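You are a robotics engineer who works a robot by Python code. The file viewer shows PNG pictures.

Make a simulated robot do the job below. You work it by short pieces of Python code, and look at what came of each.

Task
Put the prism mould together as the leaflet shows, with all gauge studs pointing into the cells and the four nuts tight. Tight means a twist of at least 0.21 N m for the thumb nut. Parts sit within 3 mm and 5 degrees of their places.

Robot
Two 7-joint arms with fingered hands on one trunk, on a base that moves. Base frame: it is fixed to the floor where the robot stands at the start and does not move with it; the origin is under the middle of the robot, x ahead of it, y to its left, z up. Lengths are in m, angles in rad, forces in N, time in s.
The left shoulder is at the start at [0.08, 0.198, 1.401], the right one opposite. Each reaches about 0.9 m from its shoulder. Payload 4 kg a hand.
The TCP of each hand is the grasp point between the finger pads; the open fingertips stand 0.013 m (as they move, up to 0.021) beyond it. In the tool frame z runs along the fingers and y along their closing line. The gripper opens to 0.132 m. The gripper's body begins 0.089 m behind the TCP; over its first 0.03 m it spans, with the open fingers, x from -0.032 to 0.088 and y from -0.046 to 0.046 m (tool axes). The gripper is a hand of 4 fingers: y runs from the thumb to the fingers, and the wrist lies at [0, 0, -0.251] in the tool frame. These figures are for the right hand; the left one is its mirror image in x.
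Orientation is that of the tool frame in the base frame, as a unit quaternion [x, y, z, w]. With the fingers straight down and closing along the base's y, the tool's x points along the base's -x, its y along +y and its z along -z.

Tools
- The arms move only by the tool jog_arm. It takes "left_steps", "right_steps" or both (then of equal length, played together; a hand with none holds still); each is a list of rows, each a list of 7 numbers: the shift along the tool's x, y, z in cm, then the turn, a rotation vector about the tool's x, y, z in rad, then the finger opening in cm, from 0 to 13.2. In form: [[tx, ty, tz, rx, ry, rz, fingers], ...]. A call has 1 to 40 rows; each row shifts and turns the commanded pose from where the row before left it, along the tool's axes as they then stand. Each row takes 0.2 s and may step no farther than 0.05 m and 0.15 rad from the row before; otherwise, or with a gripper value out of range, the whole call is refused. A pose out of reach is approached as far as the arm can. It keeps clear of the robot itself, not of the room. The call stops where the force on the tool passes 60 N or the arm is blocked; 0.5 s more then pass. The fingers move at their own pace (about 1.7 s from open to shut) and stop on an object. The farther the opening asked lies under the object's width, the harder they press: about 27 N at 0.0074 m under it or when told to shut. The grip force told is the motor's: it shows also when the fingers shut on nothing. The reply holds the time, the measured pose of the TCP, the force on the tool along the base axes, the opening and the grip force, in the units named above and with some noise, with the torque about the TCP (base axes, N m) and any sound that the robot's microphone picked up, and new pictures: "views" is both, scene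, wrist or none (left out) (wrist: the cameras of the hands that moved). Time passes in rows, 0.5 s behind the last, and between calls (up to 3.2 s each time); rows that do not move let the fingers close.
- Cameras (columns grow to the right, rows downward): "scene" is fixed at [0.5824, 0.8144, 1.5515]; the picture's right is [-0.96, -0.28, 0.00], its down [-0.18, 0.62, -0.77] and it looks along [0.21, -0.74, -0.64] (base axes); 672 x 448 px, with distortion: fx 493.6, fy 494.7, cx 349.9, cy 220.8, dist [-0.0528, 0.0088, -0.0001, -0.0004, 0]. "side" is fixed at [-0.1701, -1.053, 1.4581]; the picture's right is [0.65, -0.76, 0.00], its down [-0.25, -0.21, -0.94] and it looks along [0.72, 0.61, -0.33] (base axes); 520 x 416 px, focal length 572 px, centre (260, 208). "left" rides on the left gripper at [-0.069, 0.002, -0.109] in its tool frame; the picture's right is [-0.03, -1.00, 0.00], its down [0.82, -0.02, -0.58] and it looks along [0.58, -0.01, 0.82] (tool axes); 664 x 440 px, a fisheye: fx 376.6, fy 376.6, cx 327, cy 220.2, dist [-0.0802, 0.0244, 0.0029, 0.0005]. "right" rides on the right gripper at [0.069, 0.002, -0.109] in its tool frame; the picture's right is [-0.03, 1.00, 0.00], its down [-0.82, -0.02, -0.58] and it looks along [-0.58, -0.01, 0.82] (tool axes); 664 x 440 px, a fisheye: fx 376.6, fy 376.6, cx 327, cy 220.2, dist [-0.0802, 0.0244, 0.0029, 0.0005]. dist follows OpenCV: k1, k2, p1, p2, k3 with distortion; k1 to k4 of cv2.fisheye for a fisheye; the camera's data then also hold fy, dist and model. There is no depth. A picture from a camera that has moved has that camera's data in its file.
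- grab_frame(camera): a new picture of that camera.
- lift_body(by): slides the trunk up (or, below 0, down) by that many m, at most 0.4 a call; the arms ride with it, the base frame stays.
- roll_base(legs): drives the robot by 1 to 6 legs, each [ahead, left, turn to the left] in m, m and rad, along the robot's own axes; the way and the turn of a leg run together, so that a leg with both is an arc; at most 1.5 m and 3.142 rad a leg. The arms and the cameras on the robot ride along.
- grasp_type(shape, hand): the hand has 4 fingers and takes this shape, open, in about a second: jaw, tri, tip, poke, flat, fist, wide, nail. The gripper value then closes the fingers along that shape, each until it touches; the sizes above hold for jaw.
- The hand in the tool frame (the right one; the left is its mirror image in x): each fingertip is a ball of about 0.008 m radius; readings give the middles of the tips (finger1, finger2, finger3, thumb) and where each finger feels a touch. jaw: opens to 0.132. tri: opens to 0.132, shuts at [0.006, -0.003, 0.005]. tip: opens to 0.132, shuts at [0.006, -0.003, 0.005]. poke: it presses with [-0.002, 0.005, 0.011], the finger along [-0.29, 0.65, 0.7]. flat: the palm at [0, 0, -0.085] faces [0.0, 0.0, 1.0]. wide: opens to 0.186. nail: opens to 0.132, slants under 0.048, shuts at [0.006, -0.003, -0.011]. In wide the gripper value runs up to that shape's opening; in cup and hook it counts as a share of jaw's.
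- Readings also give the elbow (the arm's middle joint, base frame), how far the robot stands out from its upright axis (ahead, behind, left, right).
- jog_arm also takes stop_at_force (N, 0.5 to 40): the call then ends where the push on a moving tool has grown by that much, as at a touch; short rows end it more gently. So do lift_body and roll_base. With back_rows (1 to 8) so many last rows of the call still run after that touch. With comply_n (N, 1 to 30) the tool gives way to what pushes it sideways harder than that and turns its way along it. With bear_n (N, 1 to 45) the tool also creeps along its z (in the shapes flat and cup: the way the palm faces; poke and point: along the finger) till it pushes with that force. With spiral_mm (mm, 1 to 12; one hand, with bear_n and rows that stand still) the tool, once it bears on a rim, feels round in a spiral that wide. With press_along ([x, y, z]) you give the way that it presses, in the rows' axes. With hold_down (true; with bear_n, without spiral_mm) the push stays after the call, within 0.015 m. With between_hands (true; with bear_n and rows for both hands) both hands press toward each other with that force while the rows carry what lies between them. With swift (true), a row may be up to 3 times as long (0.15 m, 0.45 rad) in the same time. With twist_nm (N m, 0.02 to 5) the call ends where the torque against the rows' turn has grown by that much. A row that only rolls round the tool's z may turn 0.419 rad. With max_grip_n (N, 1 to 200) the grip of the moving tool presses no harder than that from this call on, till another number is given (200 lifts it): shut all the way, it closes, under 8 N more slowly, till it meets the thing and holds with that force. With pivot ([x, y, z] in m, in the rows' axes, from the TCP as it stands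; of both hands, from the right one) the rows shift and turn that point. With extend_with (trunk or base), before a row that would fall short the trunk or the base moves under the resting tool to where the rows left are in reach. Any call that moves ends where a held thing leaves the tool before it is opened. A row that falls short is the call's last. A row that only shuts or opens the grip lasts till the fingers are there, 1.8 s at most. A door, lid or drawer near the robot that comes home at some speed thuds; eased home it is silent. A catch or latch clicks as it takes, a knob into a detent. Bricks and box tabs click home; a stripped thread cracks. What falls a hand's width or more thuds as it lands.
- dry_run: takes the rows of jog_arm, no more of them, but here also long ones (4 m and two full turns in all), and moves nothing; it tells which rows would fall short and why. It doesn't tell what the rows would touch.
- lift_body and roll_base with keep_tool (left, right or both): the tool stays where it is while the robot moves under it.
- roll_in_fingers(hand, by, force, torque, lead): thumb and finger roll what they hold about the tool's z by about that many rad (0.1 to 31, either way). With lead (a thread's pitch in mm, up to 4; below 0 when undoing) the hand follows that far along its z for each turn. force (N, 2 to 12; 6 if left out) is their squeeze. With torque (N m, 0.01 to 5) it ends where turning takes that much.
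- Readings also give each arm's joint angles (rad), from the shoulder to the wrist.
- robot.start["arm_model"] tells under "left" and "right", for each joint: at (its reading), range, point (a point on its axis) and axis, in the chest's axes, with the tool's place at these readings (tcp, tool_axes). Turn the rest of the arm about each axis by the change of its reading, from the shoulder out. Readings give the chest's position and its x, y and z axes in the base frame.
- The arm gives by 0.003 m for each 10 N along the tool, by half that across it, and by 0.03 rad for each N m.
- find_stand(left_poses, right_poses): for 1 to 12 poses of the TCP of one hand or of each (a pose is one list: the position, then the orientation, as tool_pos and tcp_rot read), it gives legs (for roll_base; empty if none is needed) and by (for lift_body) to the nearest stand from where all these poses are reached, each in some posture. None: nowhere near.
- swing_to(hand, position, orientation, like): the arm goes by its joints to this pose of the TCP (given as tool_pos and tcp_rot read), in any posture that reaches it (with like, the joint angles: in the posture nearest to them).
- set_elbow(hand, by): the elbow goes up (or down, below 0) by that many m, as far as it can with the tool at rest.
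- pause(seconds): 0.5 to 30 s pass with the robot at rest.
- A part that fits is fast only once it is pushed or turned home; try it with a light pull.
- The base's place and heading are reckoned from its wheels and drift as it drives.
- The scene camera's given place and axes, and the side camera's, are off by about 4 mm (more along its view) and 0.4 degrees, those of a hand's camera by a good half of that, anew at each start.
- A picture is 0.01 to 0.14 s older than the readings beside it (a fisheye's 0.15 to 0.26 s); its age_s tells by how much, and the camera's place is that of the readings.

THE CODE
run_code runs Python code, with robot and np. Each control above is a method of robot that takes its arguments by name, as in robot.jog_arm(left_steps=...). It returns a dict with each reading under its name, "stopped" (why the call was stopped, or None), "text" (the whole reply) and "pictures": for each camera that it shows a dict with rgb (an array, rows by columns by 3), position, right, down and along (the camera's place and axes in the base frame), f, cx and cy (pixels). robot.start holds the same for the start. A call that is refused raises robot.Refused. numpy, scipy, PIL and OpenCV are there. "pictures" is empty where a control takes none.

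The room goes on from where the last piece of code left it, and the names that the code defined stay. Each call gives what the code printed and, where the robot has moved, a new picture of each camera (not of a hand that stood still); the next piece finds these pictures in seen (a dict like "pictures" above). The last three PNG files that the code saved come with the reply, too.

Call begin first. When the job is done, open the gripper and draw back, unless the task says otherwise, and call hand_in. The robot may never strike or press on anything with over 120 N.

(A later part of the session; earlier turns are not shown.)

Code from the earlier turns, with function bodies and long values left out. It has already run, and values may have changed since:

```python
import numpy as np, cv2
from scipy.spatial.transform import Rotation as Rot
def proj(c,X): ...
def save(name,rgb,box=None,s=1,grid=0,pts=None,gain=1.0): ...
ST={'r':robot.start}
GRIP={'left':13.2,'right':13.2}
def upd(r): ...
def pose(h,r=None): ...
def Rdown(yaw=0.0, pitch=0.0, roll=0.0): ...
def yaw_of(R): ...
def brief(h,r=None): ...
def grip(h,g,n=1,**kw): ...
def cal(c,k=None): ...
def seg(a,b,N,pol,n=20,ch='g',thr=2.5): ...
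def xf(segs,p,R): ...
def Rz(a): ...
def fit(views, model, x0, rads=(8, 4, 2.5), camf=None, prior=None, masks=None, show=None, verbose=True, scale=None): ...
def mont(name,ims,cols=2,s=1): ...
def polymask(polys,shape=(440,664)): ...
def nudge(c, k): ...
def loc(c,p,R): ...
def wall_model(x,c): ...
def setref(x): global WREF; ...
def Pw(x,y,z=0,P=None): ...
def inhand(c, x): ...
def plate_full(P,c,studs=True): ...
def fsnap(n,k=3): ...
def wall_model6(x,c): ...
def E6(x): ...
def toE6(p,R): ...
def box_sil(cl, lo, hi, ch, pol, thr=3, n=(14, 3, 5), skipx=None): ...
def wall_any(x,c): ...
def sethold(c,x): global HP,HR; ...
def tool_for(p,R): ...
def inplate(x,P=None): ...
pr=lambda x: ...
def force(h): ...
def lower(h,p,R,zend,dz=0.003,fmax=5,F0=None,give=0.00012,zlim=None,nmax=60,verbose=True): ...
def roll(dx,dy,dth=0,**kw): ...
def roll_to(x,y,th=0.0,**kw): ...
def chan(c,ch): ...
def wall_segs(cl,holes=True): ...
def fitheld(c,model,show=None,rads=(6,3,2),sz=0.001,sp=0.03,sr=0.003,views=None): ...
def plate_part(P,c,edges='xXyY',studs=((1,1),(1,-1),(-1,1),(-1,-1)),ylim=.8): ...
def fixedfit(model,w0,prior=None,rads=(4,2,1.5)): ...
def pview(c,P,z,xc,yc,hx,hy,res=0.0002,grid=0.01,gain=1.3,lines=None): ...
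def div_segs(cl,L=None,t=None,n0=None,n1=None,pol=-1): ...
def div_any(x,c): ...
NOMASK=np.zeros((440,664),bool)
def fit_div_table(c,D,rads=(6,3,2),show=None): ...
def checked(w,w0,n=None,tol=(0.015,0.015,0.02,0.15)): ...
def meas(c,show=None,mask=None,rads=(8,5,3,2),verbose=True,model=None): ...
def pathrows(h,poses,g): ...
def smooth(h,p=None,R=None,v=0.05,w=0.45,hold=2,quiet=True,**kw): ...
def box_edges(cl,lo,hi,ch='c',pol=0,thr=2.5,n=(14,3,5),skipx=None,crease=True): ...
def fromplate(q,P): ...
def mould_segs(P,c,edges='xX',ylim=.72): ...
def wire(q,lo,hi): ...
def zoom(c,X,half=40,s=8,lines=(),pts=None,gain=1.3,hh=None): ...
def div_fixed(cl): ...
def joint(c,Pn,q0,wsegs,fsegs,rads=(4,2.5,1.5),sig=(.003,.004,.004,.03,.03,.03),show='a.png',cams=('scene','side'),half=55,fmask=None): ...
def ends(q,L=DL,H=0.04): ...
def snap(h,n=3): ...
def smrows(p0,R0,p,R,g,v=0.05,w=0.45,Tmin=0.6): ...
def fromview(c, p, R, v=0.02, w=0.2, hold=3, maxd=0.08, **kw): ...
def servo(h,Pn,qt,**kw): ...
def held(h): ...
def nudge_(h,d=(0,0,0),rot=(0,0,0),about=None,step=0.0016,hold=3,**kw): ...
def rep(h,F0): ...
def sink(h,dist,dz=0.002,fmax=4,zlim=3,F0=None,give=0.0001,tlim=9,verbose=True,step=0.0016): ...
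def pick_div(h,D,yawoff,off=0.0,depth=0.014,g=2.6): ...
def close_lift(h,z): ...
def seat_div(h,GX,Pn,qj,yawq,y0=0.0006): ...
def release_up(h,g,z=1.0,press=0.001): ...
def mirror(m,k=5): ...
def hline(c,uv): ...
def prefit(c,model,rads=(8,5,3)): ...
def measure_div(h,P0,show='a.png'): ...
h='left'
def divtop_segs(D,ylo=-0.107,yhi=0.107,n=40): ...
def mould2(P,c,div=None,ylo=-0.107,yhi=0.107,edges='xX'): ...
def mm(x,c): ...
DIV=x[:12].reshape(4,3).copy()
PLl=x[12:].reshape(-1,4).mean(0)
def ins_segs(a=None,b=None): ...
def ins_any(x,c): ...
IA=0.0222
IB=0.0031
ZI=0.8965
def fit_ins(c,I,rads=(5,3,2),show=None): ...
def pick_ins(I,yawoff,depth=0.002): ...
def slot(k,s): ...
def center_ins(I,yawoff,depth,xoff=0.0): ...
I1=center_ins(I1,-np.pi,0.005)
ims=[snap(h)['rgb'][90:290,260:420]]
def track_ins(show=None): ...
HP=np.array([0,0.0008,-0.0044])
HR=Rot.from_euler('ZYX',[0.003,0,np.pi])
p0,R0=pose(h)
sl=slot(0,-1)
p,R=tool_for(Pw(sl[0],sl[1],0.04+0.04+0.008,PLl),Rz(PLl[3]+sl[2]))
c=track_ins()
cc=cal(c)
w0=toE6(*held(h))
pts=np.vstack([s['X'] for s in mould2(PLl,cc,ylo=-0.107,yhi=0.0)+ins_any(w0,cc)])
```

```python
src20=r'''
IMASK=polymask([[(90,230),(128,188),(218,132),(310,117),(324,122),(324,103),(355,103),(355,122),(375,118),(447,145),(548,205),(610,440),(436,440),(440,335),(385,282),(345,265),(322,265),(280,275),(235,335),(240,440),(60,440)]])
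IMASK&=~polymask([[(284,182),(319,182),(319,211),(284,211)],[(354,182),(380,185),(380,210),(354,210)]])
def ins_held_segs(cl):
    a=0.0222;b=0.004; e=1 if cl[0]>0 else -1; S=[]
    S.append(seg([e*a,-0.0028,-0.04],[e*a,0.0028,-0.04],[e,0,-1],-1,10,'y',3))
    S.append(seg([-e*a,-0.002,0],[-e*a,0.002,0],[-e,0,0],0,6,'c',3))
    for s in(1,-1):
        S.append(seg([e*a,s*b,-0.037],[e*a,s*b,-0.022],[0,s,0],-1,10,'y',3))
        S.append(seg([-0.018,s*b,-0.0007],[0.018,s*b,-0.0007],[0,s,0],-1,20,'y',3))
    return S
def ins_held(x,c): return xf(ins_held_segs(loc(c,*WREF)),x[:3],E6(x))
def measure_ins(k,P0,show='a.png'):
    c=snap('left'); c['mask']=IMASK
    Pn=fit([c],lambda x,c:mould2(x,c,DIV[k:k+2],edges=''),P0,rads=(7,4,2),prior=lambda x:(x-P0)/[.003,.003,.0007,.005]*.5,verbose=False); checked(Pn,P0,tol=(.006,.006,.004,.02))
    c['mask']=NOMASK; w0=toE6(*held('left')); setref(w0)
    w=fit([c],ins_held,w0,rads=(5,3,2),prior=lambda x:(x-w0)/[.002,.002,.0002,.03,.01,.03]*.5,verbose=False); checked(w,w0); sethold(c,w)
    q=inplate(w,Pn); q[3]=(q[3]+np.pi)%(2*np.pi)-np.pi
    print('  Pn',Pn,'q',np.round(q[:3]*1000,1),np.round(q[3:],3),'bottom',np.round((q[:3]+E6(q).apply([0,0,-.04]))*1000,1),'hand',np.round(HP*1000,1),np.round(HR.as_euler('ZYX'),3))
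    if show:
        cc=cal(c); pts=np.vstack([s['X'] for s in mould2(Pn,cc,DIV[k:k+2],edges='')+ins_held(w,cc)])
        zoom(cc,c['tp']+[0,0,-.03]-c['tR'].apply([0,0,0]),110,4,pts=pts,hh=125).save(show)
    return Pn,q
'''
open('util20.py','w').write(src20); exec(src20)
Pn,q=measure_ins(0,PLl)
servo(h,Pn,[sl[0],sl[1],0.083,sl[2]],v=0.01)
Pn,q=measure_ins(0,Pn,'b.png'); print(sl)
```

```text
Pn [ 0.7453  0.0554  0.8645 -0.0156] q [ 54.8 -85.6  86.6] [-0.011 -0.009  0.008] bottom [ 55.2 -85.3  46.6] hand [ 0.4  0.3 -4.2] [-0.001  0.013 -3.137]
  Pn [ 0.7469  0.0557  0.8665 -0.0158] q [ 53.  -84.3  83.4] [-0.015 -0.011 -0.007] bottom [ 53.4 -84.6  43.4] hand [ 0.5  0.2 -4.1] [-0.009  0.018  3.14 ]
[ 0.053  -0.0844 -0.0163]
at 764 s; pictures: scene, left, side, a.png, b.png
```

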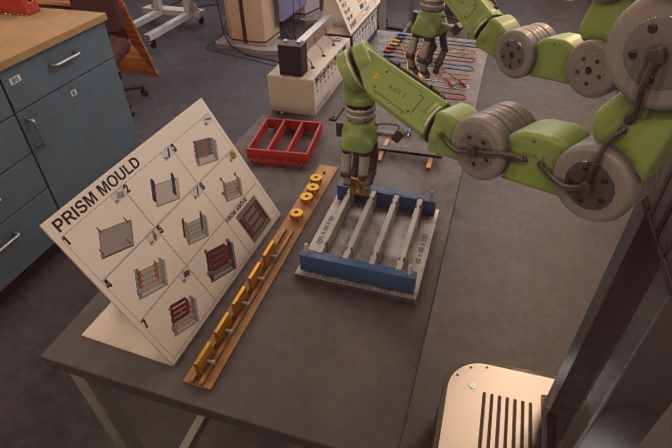

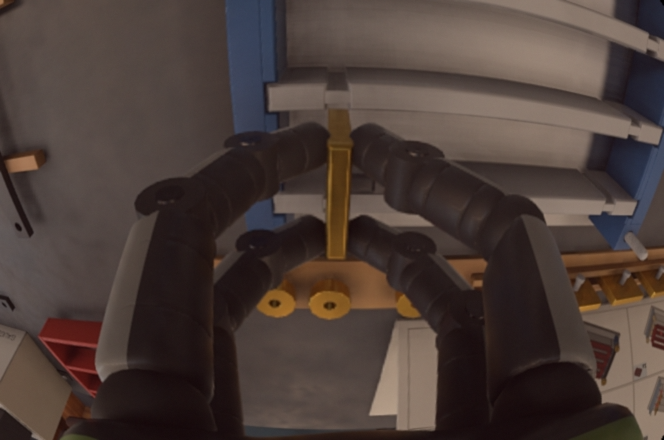

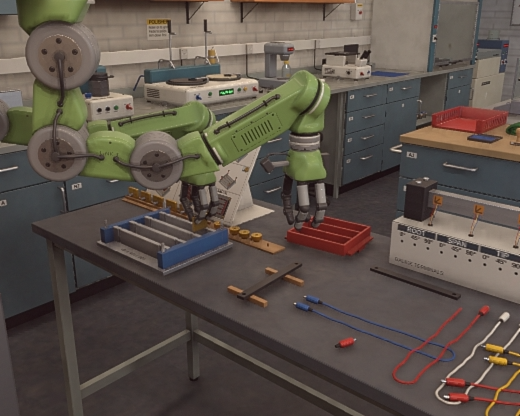

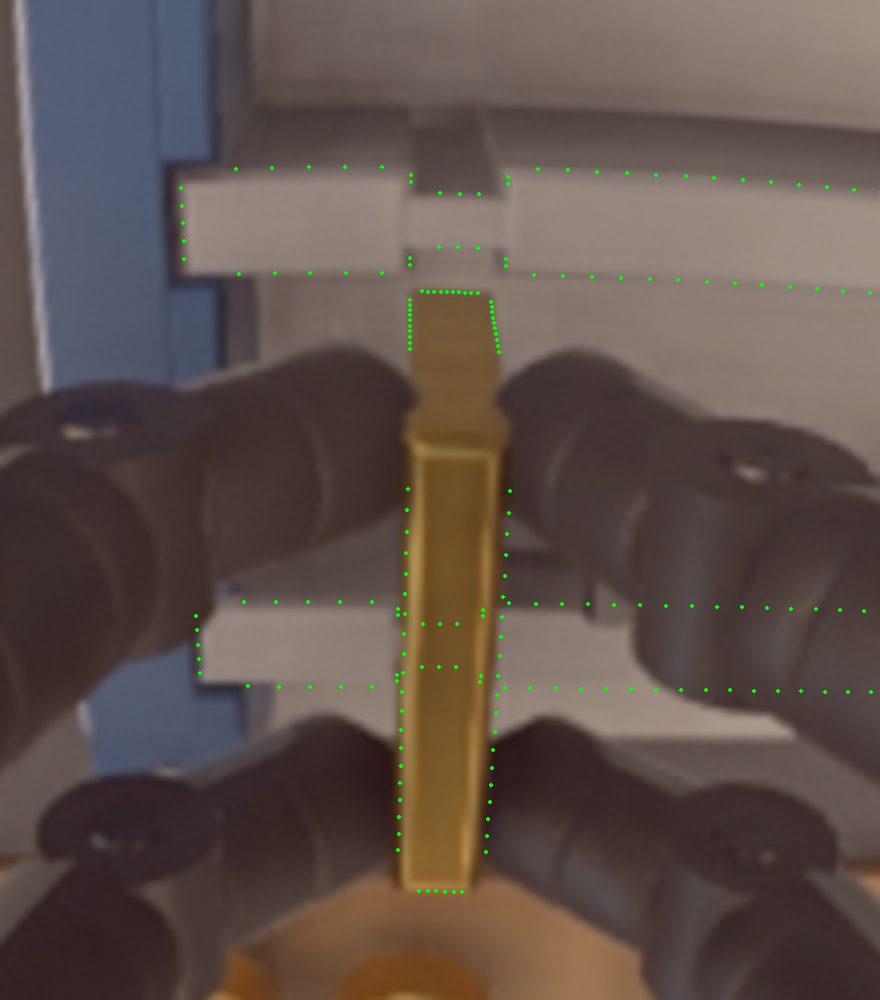

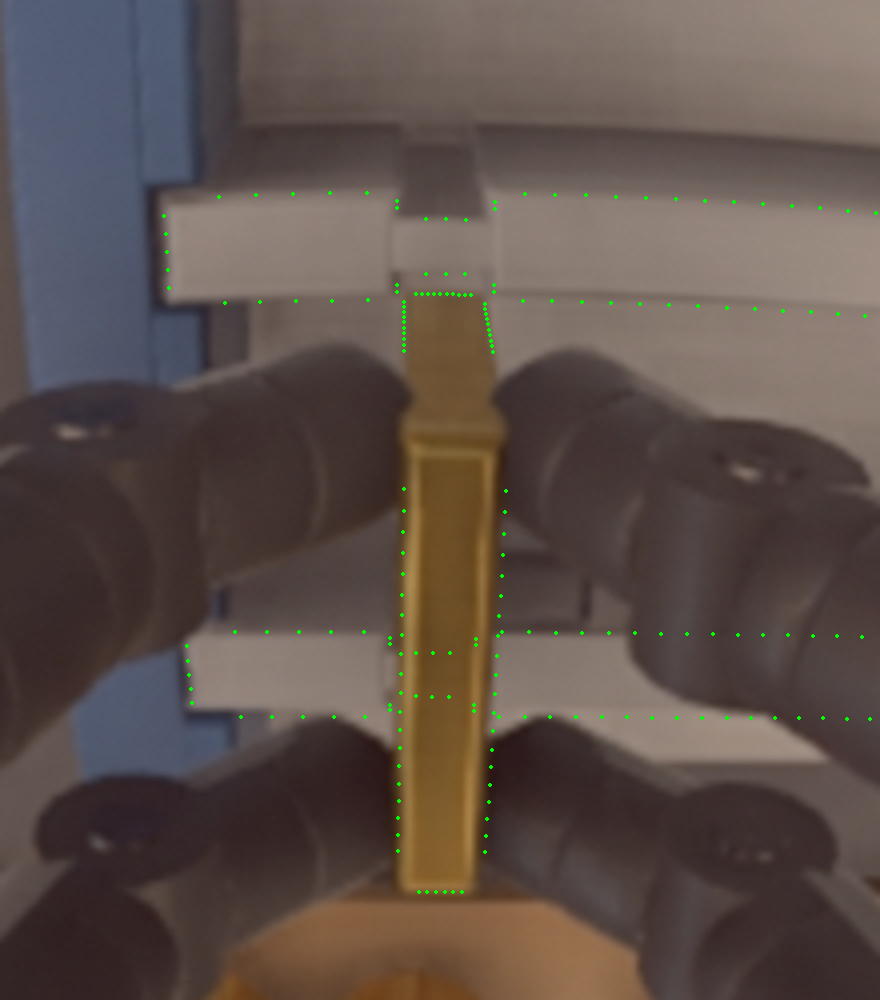

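```python
st,F0=sink(h,0.009,dz=0.0015,fmax=2,zlim=1.0,give=0); print(st)
Pn,q=measure_ins(0,Pn,'a.png')
```

```text
[ 0.7966 -0.0295  0.9442] F [ 0.1 -0.2 -0.1] T [-0.03, 0.0, 0.02] 
   [ 0.7976 -0.0292  0.9421] F [ 0.   0.2 -0. ] T [-0.03, 0.02, 0.0] 
   [ 0.7987 -0.0289  0.9399] F [-0.2 -0.5 -0.3] T [0.02, -0.02, 0.0] 
   [ 0.7975 -0.0286  0.9377] F [ 0.2 -0.2  0.2] T [0.02, 0.01, 0.0] 
   [ 0.798  -0.0296  0.9371] F [ 0.6 -0.   0.5] T [-0.02, -0.05, 0.03] 
   [ 0.798  -0.0295  0.9357] F [ 0.7 -0.1  0.5] T [0.0, -0.03, 0.05] 
end
  Pn [ 0.7463  0.0546  0.8662 -0.0124] q [ 53.1 -84.3  73.2] [-0.003 -0.026  0.005] bottom [ 54.2 -84.1  33.2] hand [ 1.3  0.1 -3.9] [-0.022  0.034 -3.13 ]
at 771 s; pictures: scene, left, side, a.png
```

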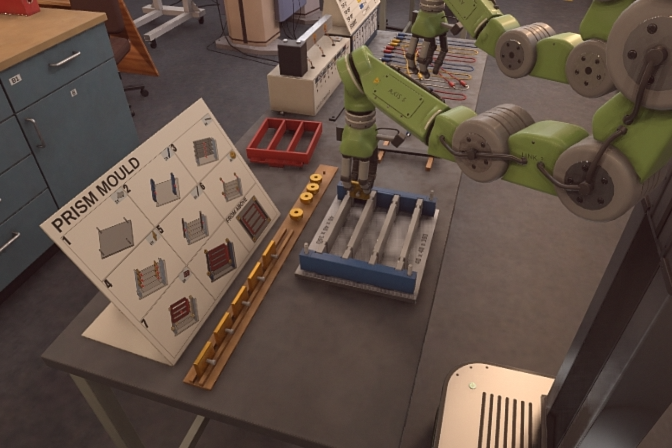

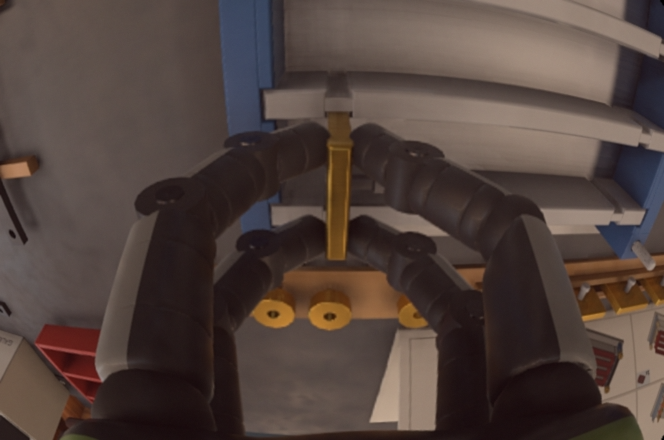

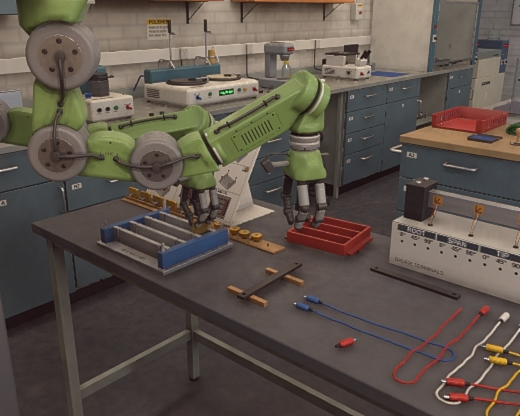

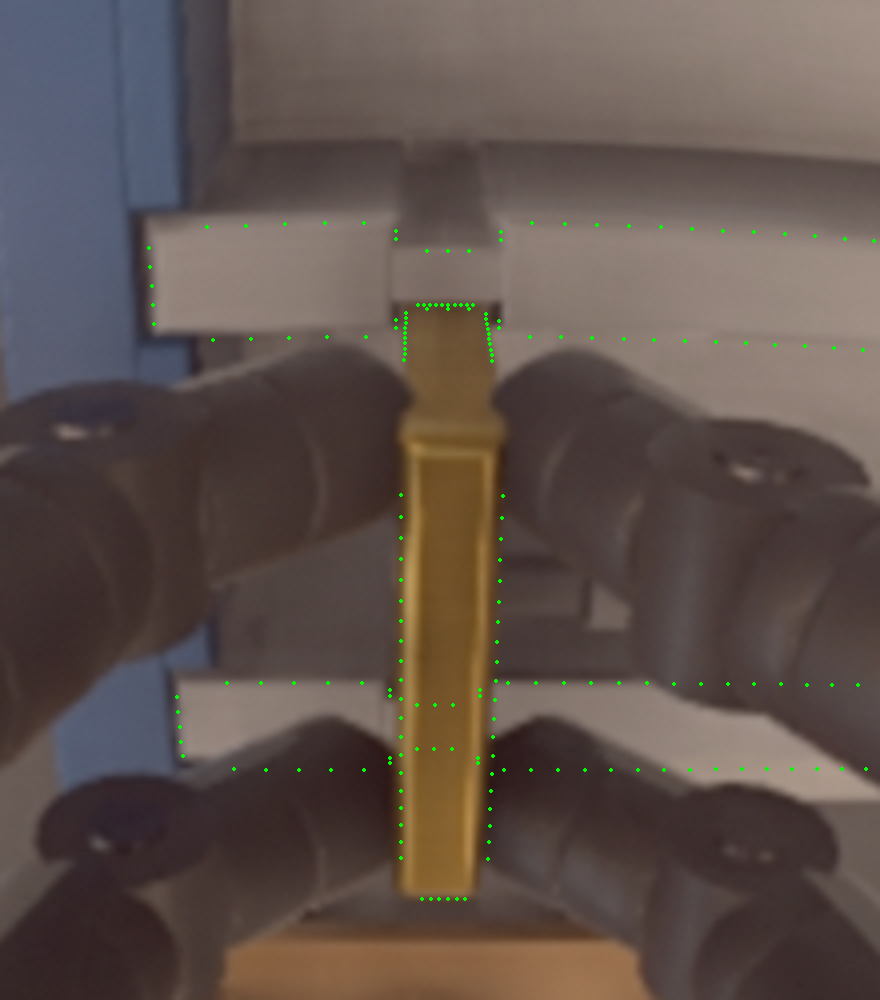

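```python
nudge_(h,[0.0003,0,0])
st,F0=sink(h,0.014,dz=0.0035,fmax=2,zlim=1.5,give=0,F0=F0); print(st)
c0=snap(h)
grip(h,1.4,quiet=True); r=grip(h,1.4,n=3)
c=snap(h)
mont('a.png',[c0['rgb'][60:300,230:450],c['rgb'][60:300,230:450]],2,s=4)
```

```text
[ 0.7974 -0.0294  0.9318] F [0.9 0.1 0.2] T [0.03, 0.0, -0.04] 
   [ 0.7977 -0.0289  0.9302] F [ 0.8 -0.3  0.2] T [0.0, 0.0, 0.0] 
   [ 0.7976 -0.0281  0.9257] F [ 1.2 -0.1  0.3] T [0.0, -0.03, 0.02] 
   [ 0.7973 -0.0299  0.921 ] F [0.8 0.  0.4] T [0.01, -0.05, 0.0] 
end
left t 779.3 pos [ 0.7971 -0.0299  0.9213] yaw 177.8 z [-0.008 -0.004 -1.   ] F [-0.5, 0.5, 0.5] T [0.0, -0.03, -0.04] gap 0.0134 grip 0.1 stop None
    left joints allow a turn about the tool's z of: [2.793, -3.316]
at 779 s; pictures: scene, left, side, a.png
```

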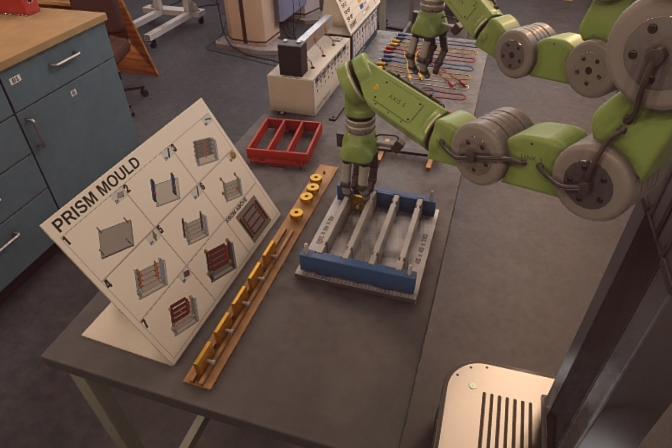

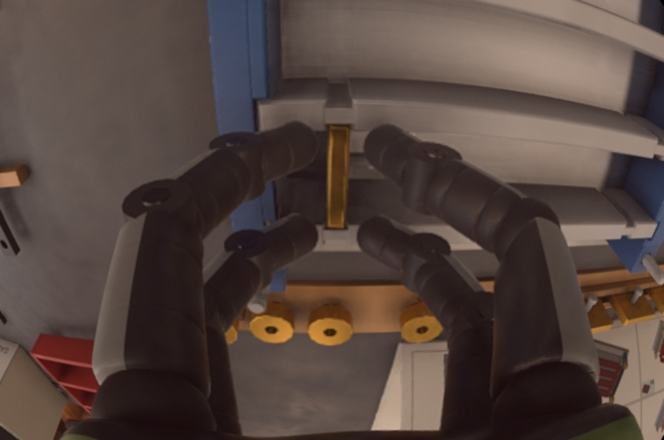

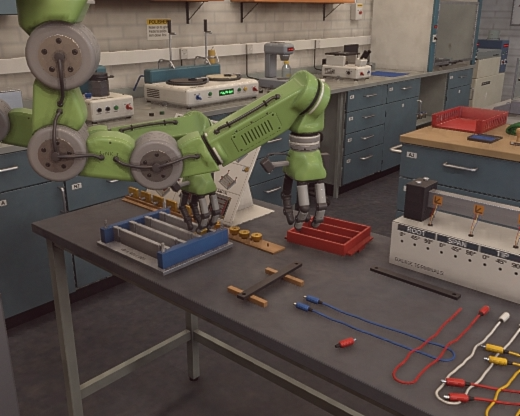

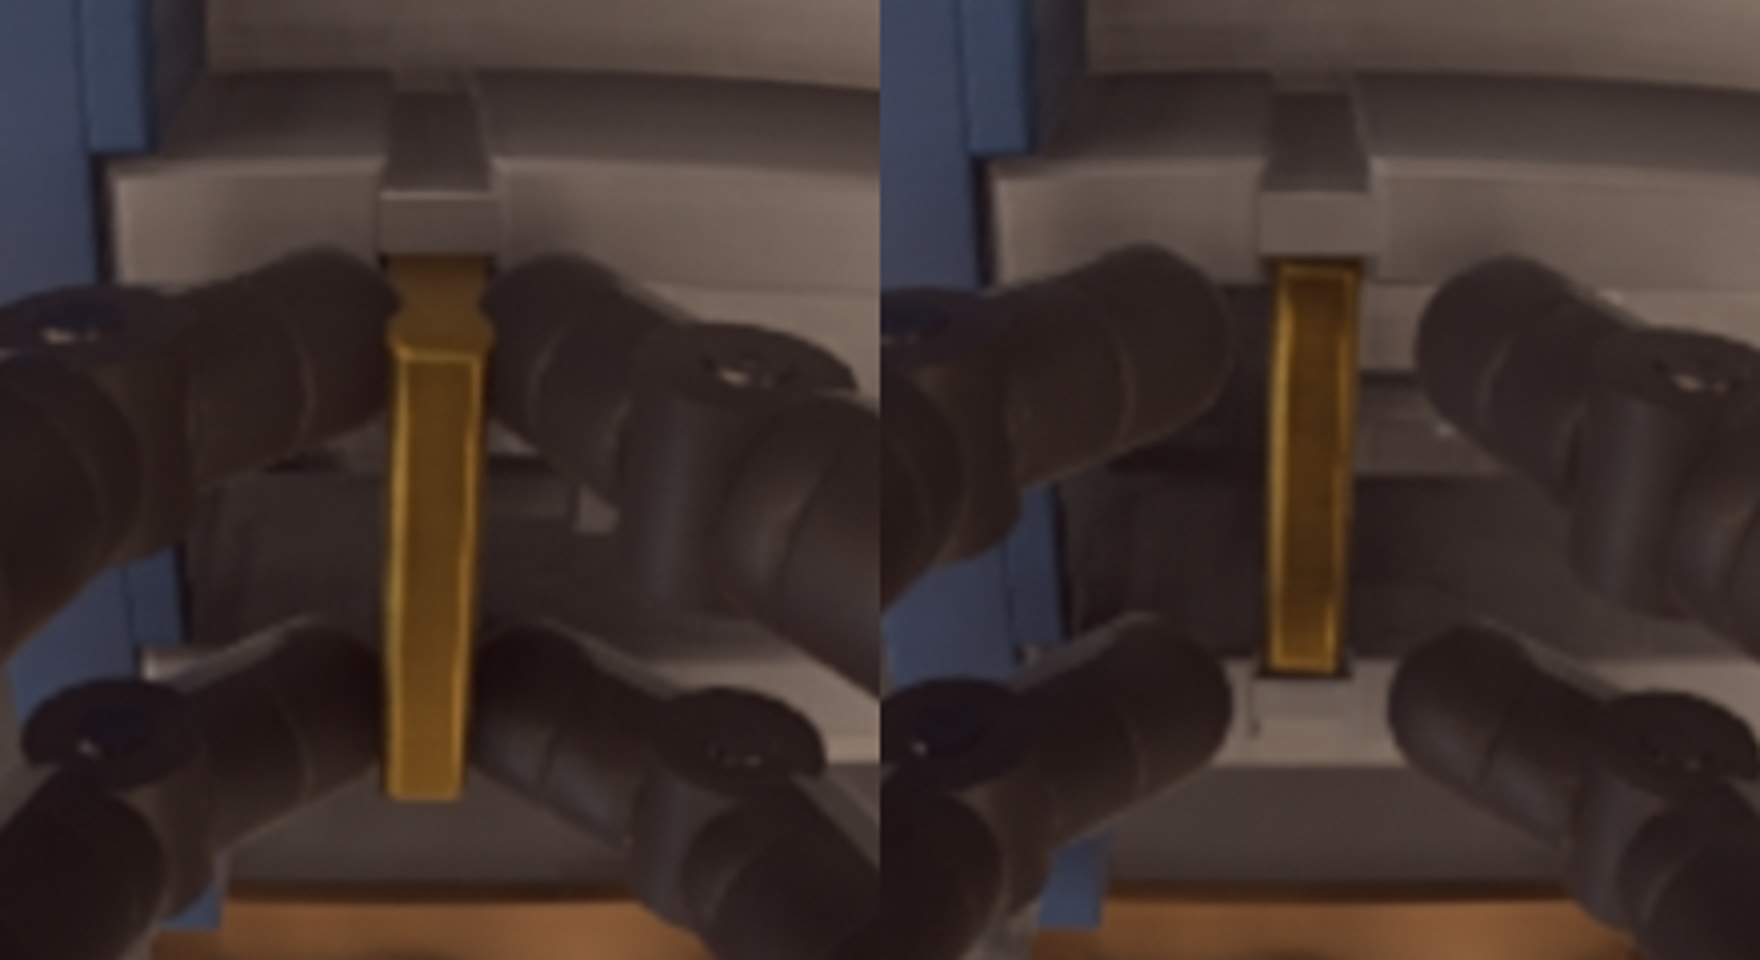

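```python
import inspect, glob, os
import re
src=''
files=sorted(glob.glob('/workdir/runs/start0/util*.py'),key=lambda f:int(re.findall(r'util(\d*)',f)[0] or 0))
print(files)
import ast
defs={}
for f in files:
    t=open(f).read()
    for n in ast.parse(t).body:
        if isinstance(n,ast.FunctionDef): defs[n.name]=(os.path.basename(f),ast.get_source_segment(t,n))
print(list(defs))
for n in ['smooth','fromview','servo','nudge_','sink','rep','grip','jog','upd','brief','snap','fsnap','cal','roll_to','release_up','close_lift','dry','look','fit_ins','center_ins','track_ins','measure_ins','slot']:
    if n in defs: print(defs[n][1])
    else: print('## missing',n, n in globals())
```

```text
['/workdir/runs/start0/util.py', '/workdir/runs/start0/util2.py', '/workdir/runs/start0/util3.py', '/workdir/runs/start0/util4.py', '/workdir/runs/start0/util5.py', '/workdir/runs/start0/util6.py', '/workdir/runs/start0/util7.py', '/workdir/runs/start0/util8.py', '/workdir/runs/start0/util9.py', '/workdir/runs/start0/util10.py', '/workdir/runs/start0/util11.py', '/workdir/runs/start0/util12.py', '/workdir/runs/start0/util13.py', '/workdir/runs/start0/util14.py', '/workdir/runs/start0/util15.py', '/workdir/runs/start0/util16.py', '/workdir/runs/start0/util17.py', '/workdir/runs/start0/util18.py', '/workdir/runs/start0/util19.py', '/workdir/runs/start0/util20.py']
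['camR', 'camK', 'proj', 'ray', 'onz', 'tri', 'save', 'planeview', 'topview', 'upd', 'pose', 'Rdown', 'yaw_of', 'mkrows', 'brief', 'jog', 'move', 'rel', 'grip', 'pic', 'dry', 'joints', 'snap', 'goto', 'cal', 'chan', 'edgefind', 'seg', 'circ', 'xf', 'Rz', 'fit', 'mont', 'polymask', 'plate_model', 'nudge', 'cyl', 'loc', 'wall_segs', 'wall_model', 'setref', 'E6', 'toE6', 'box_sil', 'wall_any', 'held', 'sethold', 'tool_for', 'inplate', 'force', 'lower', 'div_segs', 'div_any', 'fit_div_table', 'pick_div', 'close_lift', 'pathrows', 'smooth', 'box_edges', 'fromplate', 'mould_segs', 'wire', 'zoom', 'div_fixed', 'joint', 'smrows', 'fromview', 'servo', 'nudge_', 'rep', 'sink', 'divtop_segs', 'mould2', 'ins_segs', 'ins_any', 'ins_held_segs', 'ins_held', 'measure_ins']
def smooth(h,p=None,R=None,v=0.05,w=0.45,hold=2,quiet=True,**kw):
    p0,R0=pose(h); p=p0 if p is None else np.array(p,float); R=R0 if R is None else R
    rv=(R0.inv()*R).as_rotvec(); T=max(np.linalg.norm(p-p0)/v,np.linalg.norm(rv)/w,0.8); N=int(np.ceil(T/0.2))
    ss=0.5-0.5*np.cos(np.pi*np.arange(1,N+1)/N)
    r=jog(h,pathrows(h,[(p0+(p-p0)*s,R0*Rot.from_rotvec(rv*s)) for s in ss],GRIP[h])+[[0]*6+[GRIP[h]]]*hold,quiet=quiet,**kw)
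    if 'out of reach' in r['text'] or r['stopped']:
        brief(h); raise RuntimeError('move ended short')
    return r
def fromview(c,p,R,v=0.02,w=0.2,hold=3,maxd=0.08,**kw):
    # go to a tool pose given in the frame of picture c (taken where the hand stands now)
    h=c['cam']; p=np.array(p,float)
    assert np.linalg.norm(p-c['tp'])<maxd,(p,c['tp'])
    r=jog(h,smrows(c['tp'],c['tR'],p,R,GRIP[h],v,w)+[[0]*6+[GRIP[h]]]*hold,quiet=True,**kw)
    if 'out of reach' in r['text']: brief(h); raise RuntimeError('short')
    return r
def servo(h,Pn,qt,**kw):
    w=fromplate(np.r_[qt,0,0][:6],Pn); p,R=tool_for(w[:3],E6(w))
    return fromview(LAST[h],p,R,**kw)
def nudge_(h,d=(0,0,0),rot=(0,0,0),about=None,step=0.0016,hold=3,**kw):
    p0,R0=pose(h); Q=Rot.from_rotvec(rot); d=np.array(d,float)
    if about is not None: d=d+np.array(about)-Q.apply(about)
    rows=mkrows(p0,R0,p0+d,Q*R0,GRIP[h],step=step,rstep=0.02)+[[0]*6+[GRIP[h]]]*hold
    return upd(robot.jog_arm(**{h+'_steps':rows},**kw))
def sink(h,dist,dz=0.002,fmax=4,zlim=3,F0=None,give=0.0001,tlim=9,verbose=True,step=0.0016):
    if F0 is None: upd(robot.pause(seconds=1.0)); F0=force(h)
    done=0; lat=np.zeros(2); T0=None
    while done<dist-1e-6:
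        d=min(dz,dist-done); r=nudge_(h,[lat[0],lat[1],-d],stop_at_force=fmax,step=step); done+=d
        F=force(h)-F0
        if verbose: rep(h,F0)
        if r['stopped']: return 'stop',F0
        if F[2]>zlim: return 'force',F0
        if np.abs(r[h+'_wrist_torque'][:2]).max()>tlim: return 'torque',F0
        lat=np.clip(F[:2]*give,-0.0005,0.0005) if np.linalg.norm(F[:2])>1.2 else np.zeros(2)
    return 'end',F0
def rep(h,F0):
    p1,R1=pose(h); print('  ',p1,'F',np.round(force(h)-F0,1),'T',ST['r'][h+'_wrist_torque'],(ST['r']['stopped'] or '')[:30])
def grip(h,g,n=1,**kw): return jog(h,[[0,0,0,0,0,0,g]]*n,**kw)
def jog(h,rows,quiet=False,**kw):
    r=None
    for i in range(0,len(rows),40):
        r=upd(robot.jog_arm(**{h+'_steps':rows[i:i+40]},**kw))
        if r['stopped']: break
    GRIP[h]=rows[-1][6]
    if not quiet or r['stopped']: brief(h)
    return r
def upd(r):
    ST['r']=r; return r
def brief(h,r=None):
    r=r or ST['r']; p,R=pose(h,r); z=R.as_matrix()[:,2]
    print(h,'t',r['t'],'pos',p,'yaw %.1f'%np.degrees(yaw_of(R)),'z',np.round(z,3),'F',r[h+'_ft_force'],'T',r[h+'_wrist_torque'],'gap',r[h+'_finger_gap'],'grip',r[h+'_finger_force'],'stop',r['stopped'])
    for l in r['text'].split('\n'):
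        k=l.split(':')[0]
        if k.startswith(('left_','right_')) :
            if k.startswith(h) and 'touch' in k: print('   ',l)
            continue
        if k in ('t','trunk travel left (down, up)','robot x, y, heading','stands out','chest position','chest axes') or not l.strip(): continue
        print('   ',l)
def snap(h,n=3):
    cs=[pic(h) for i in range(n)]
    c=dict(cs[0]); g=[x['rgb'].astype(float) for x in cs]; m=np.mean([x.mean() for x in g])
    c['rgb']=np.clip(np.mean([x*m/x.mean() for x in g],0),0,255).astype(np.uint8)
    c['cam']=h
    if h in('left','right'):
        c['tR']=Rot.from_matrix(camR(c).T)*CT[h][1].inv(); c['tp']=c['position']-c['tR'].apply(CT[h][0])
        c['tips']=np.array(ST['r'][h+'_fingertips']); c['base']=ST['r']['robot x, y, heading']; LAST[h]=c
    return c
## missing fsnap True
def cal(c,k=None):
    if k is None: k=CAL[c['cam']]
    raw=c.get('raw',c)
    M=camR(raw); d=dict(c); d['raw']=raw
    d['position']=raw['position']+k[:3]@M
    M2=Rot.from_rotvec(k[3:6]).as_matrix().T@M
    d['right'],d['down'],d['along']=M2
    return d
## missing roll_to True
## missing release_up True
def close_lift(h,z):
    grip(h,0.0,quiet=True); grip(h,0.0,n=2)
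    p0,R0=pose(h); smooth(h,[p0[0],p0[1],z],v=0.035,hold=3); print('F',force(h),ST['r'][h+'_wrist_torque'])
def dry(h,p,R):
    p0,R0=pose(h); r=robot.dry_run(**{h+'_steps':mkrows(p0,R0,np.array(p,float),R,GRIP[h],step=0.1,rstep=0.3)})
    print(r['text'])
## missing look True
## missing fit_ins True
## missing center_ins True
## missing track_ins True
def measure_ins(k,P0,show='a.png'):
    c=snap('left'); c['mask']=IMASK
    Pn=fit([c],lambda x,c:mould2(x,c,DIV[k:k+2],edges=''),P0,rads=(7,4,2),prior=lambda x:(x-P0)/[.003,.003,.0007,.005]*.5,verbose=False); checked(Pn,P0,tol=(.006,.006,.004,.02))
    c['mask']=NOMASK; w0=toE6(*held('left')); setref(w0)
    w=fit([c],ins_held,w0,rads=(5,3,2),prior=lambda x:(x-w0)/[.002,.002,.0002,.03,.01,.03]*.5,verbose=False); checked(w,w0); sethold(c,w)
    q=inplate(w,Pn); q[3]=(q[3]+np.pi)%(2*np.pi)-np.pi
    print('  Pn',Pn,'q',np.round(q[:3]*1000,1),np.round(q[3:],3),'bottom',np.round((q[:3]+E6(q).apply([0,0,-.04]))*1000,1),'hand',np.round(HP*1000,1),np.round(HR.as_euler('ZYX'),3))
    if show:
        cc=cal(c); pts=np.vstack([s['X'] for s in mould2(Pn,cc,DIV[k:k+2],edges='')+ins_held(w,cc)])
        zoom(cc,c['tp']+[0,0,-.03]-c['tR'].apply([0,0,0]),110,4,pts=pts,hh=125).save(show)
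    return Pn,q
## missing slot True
at 779 s; pictures: none, as the robot has not moved
```

```python
h='left'
r=nudge_(h,[0,0,0.02],step=0.004,stop_at_force=3); brief(h)
p0,R0=pose(h); smooth(h,[p0[0],p0[1],0.975],v=0.06)
c=snap(h); save('a.png',c['rgb'],s=1.5,gain=1.3)
smooth(h,[0.93,0.172,0.965],Rdown(1.558-np.pi),v=0.1,w=0.45)
grip(h,2.2,quiet=True)
c=snap(h); save('b.png',c['rgb'],s=1.5,gain=1.3); brief(h)
print([slot(k,s) for k in range(3) for s in(-1,1)])
```

```text
left t 781.3 pos [ 0.7987 -0.028   0.9417] yaw 177.8 z [-0.008 -0.004 -1.   ] F [0.1, -0.9, -1.1] T [-0.01, 0.0, 0.01] gap 0.0134 grip 0.1 stop None
    left joints allow a turn about the tool's z of: [2.967, -3.316]
left t 787.4 pos [0.9295 0.1722 0.9631] yaw -90.6 z [-0.004 -0.001 -1.   ] F [-1.2, 1.4, -0.3] T [0.01, 0.02, -0.02] gap 0.0206 grip 0.0 stop None
    left joints allow a turn about the tool's z of: [4.014, -2.269]
[array([ 0.053 , -0.0844, -0.0163]), array([ 0.0523,  0.0836, -0.0161]), array([ 0.0011, -0.084 , -0.002 ]), array([ 0.0005,  0.084 , -0.002 ]), array([-0.051 , -0.084 ,  0.0043]), array([-0.0514,  0.084 ,  0.0043])]
at 787 s; pictures: scene, left, side, a.png, b.png
```

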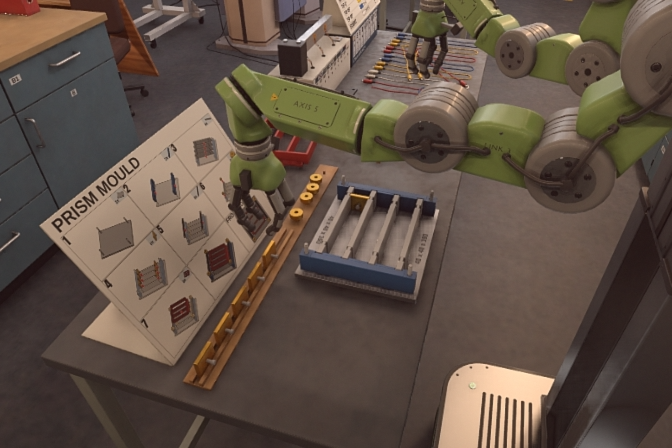

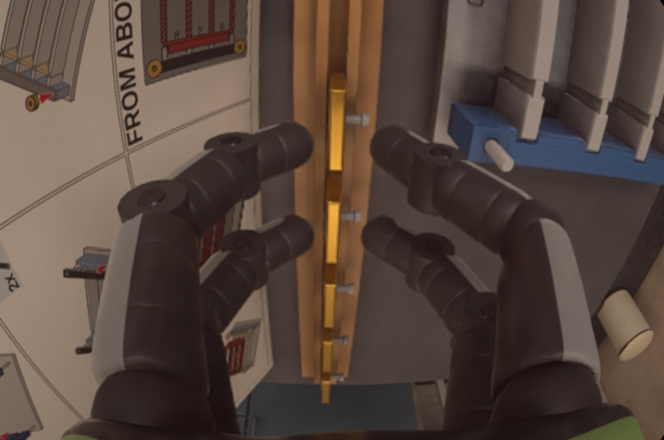

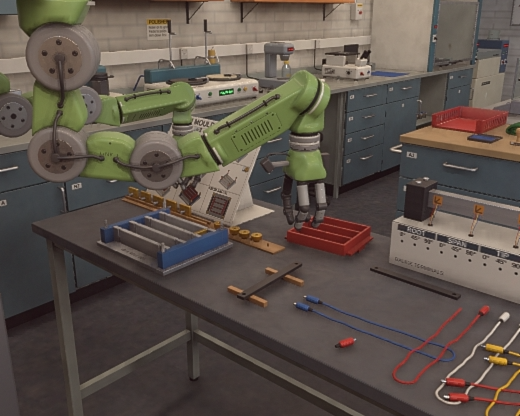

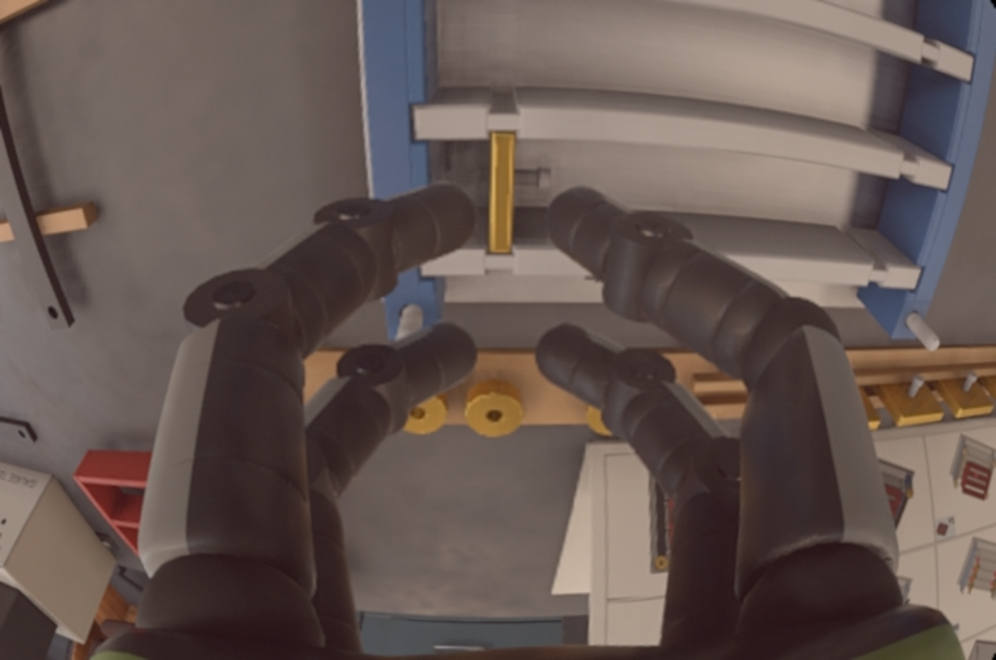

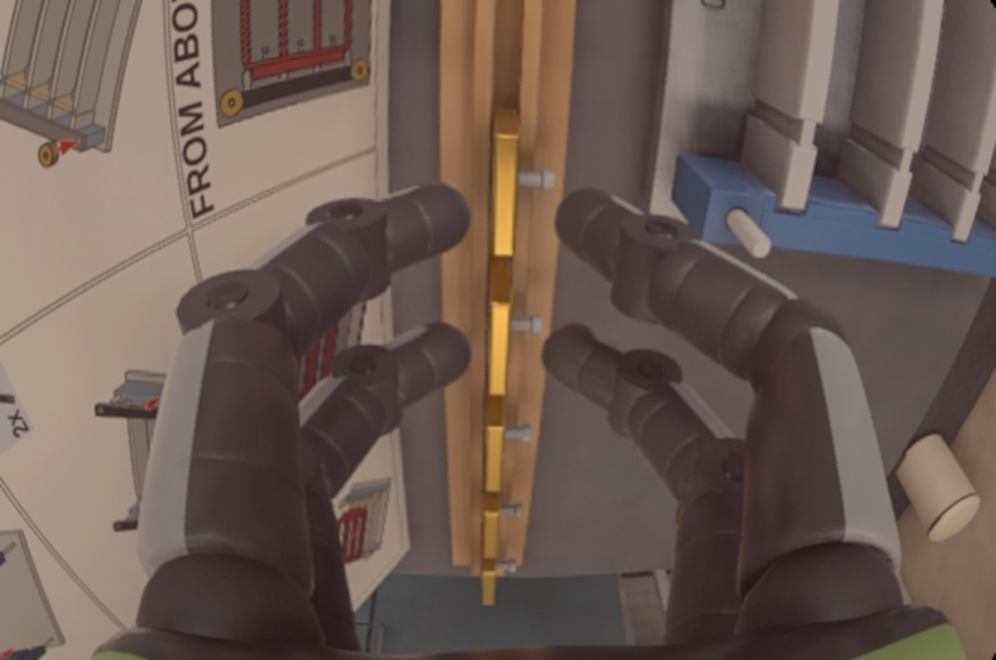

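```python
def get_ins(I,yawoff):
    h='left'
    smooth(h,[I[0],I[1],0.925],Rdown(I[3]+yawoff),v=0.06)
    I=center_ins(I,yawoff,0.005); print('  I',I)
    grip(h,0.0,quiet=True,max_grip_n=5); grip(h,0.0,n=3,quiet=True)
    r=ST['r']; print('  gap',r['left_finger_gap'],r['left_finger_force'],r.get('left_touch'))
    if r['left_finger_gap']>0.008: grip(h,0.0,n=4,quiet=True); r=ST['r']; print('  gap',r['left_finger_gap'],r['left_finger_force'])
    assert 0.002<r['left_finger_gap']<0.009
    r=nudge_(h,[0,0,0.010],step=0.002,stop_at_force=5)
    if r['stopped']: brief(h); raise RuntimeError('stuck')
    track_ins()
    p0,R0=pose(h); smooth(h,[p0[0],p0[1],0.953],v=0.025,hold=3)
    c=track_ins(); save('a.png',c['rgb'],s=1.5,gain=1.3)
    return I
I=get_ins(np.array([0.929,0.172,ZI,1.558]),-np.pi)
```

```text
Traceback (most recent call last):
  File "code83", line 4, in get_ins
    I=center_ins(I,yawoff,0.005); print('  I',I)
  File "code73", line 12, in center_ins
    c=snap(h); I=fit_ins(c,I); p,R=tg(I,ZI-depth)
                 ~~~~~~~^^^^^
  File "code70", line 5, in fit_ins
    return checked(fit([c],ins_any,I,rads=rads,prior=lambda x:[(x[2]-ZI)/0.0003,(x[3]-I[3])/0.03],show=show,verbose=False),I,tol=(.008,.008,.003,.06))
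  File "code41", line 3, in checked
    if np.any(np.abs(np.array(w[:4])-w0[:4])>np.array(tol)): raise RuntimeError('fit jumped %s -> %s'%(w0,w))
                                                             ^^^^^^^^^^^^^^^^^^^^^^^^^^^^^^^^^^^^^^^^^^^^^^^^
RuntimeError: fit jumped [0.9283 0.1715 0.8964 1.563 ] -> [0.9294 0.2067 0.8965 1.5518]
at 792 s; pictures: scene, left, side
```

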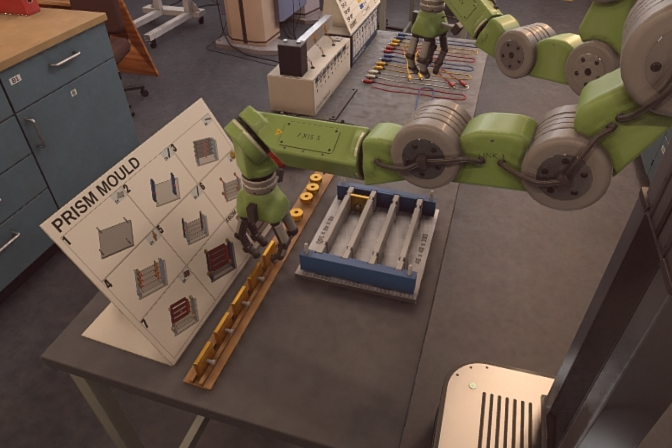

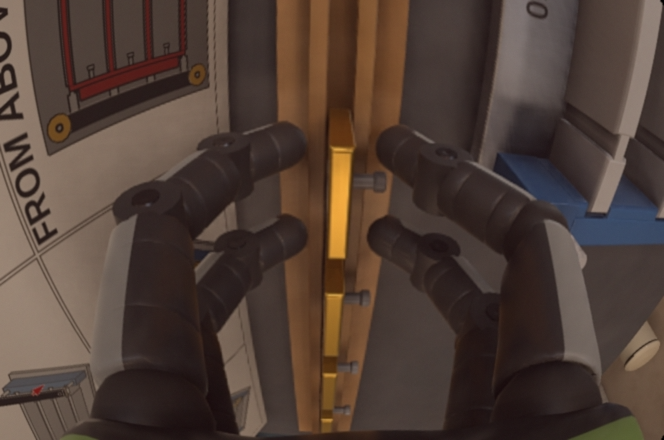

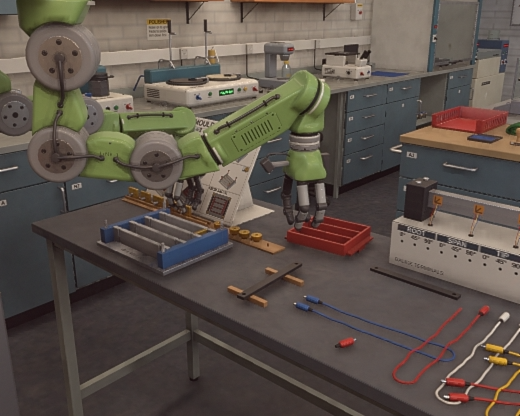

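```python
brief(h); c=snap(h); I0=np.array([0.9283,0.1715,0.8964,1.563]); cc=cal(c)
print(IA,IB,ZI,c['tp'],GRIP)
pts=np.vstack([s['X'] for s in ins_any(I0,cc)])
zoom(cc,I0[:3],70,5,pts=pts,hh=100).save('a.png')
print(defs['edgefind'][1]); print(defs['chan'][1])
```

```text
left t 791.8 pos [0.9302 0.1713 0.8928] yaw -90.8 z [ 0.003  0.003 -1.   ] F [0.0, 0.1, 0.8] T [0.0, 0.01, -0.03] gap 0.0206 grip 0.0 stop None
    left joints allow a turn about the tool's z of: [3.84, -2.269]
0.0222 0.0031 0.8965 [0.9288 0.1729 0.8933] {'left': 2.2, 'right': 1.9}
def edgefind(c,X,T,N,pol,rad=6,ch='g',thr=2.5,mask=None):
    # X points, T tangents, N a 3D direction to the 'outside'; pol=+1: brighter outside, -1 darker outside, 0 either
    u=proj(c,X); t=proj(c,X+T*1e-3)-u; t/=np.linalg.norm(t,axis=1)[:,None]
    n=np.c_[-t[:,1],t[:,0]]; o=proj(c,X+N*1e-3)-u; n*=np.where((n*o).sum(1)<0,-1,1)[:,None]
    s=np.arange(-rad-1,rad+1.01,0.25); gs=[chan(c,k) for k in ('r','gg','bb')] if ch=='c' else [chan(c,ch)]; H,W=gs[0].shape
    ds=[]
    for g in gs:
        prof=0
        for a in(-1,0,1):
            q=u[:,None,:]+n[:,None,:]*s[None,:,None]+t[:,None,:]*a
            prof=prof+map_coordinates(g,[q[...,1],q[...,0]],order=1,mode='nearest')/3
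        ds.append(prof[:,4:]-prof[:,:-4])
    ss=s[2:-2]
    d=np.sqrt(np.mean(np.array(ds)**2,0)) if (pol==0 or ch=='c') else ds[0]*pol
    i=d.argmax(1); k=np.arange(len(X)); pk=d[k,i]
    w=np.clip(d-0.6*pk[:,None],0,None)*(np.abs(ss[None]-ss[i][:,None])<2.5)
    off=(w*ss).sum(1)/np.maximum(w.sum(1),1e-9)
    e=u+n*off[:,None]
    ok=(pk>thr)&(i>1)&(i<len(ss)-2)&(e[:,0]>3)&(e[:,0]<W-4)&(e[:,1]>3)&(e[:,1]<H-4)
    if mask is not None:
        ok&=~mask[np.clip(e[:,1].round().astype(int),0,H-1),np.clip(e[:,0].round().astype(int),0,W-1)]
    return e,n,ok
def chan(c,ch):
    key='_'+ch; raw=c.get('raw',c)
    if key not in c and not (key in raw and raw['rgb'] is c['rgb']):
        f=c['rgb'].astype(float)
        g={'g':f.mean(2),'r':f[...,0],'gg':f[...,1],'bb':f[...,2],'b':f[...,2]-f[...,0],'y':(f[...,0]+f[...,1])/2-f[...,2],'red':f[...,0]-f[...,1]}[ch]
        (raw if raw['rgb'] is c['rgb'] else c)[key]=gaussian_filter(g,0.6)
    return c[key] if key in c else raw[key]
at 792 s; pictures: a.png
```

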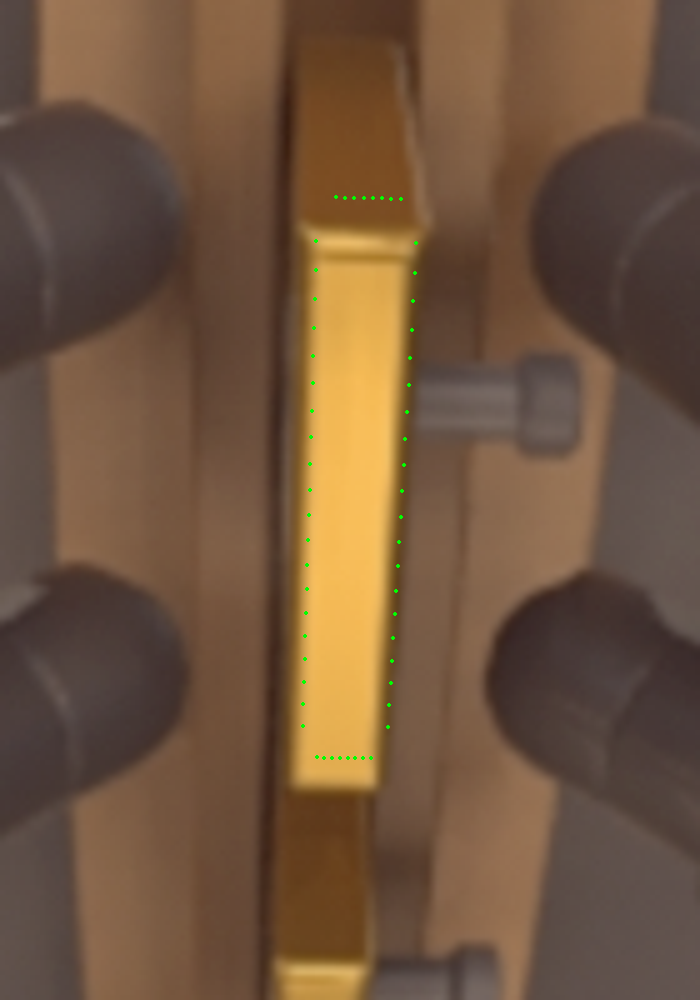

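```python
def fit_ins(c,I,rads=None,show=None):
    c['mask']=NOMASK; I=np.array(I[:4])
    return checked(fit([c],ins_any,I,rads=(11,6,3,2),prior=lambda x:[(x[0]-I[0])/0.02,(x[1]-I[1])/0.02,(x[2]-ZI)/0.0003,(x[3]-I[3])/0.03],show=show,verbose=False),I,tol=(.008,.008,.003,.06))
def center_ins(I,yawoff,depth,xoff=0.0,down=True):
    h='left'
    def tg(I,z):
        R=Rdown(I[3]+yawoff); return np.r_[I[:2],z]-R.apply([xoff,0,0]),R
    if down:
        c=snap(h); I=fit_ins(c,I); fromview(c,*tg(I,ZI+0.016),hold=1)
        r=nudge_(h,[0,0,-0.016-depth],step=0.004,stop_at_force=3)
        if r['stopped']: brief(h); raise RuntimeError('touch')
    for i in range(4):
        c=snap(h); I=fit_ins(c,I); p,R=tg(I,ZI-depth)
        e=c['tR'].inv().apply(p-c['tp']); ea=(R*c['tR'].inv()).as_rotvec(); print('  err tool',np.round(e*1000,1),np.round(ea,3))
        if abs(e[1])<0.0007 and abs(e[0])<0.0008 and abs(e[2])<0.0012 and np.abs(ea).max()<0.012: break
        if i<3: fromview(c,p,R)
    sethold(c,I); cc=cal(c); zoom(cc,I[:3],70,4,pts=np.vstack([s['X'] for s in ins_any(I,cc)]),hh=100).save('b.png'); return I
def get_ins(I,yawoff,down=True):
    h='left'
    if down: smooth(h,[I[0],I[1],0.925],Rdown(I[3]+yawoff),v=0.06)
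    I=center_ins(I,yawoff,0.005,down=down); print('  I',I)
    grip(h,0.0,quiet=True,max_grip_n=5); grip(h,0.0,n=3,quiet=True)
    r=ST['r']; print('  gap',r['left_finger_gap'],r['left_finger_force'],r.get('left_touch'))
    if r['left_finger_gap']>0.008: grip(h,0.0,n=4,quiet=True); r=ST['r']; print('  gap',r['left_finger_gap'],r['left_finger_force'])
    assert 0.002<r['left_finger_gap']<0.009
    r=nudge_(h,[0,0,0.010],step=0.002,stop_at_force=5)
    if r['stopped']: brief(h); raise RuntimeError('stuck')
    track_ins()
    p0,R0=pose(h); smooth(h,[p0[0],p0[1],0.953],v=0.025,hold=3)
    c=track_ins(); save('a.png',c['rgb'],s=1.5,gain=1.3)
    return I
I=get_ins(np.array([0.9288,0.173,ZI,1.563]),-np.pi,down=False)
```

```text
err tool [1.  0.1 1.8] [-0.001  0.003 -0.   ]
  err tool [-0.2  0.3 -1.1] [-0.002  0.003 -0.   ]
  I [0.9292 0.1723 0.8965 1.5578]
  gap 0.0031 5.5 [[-0.0182, 0.0037, 0.0058], [0.0179, 0.0053, 0.0056], [0.018, -0.0027, 0.006], [-0.0184, -0.0038, 0.0049]]
  t 797.1 hand [-0.1  0.5 -6.1] [ 0.01  -0.002 -3.139] gap 0.0031 4.4 F [ 0.03  0.3  -1.07]
  t 800.0 hand [-0.   0.5 -5.7] [ 0.009 -0.002 -3.139] gap 0.0031 4.9 F [-0.01 -0.06 -1.37]
at 800 s; pictures: scene, left, side, b.png, a.png
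```

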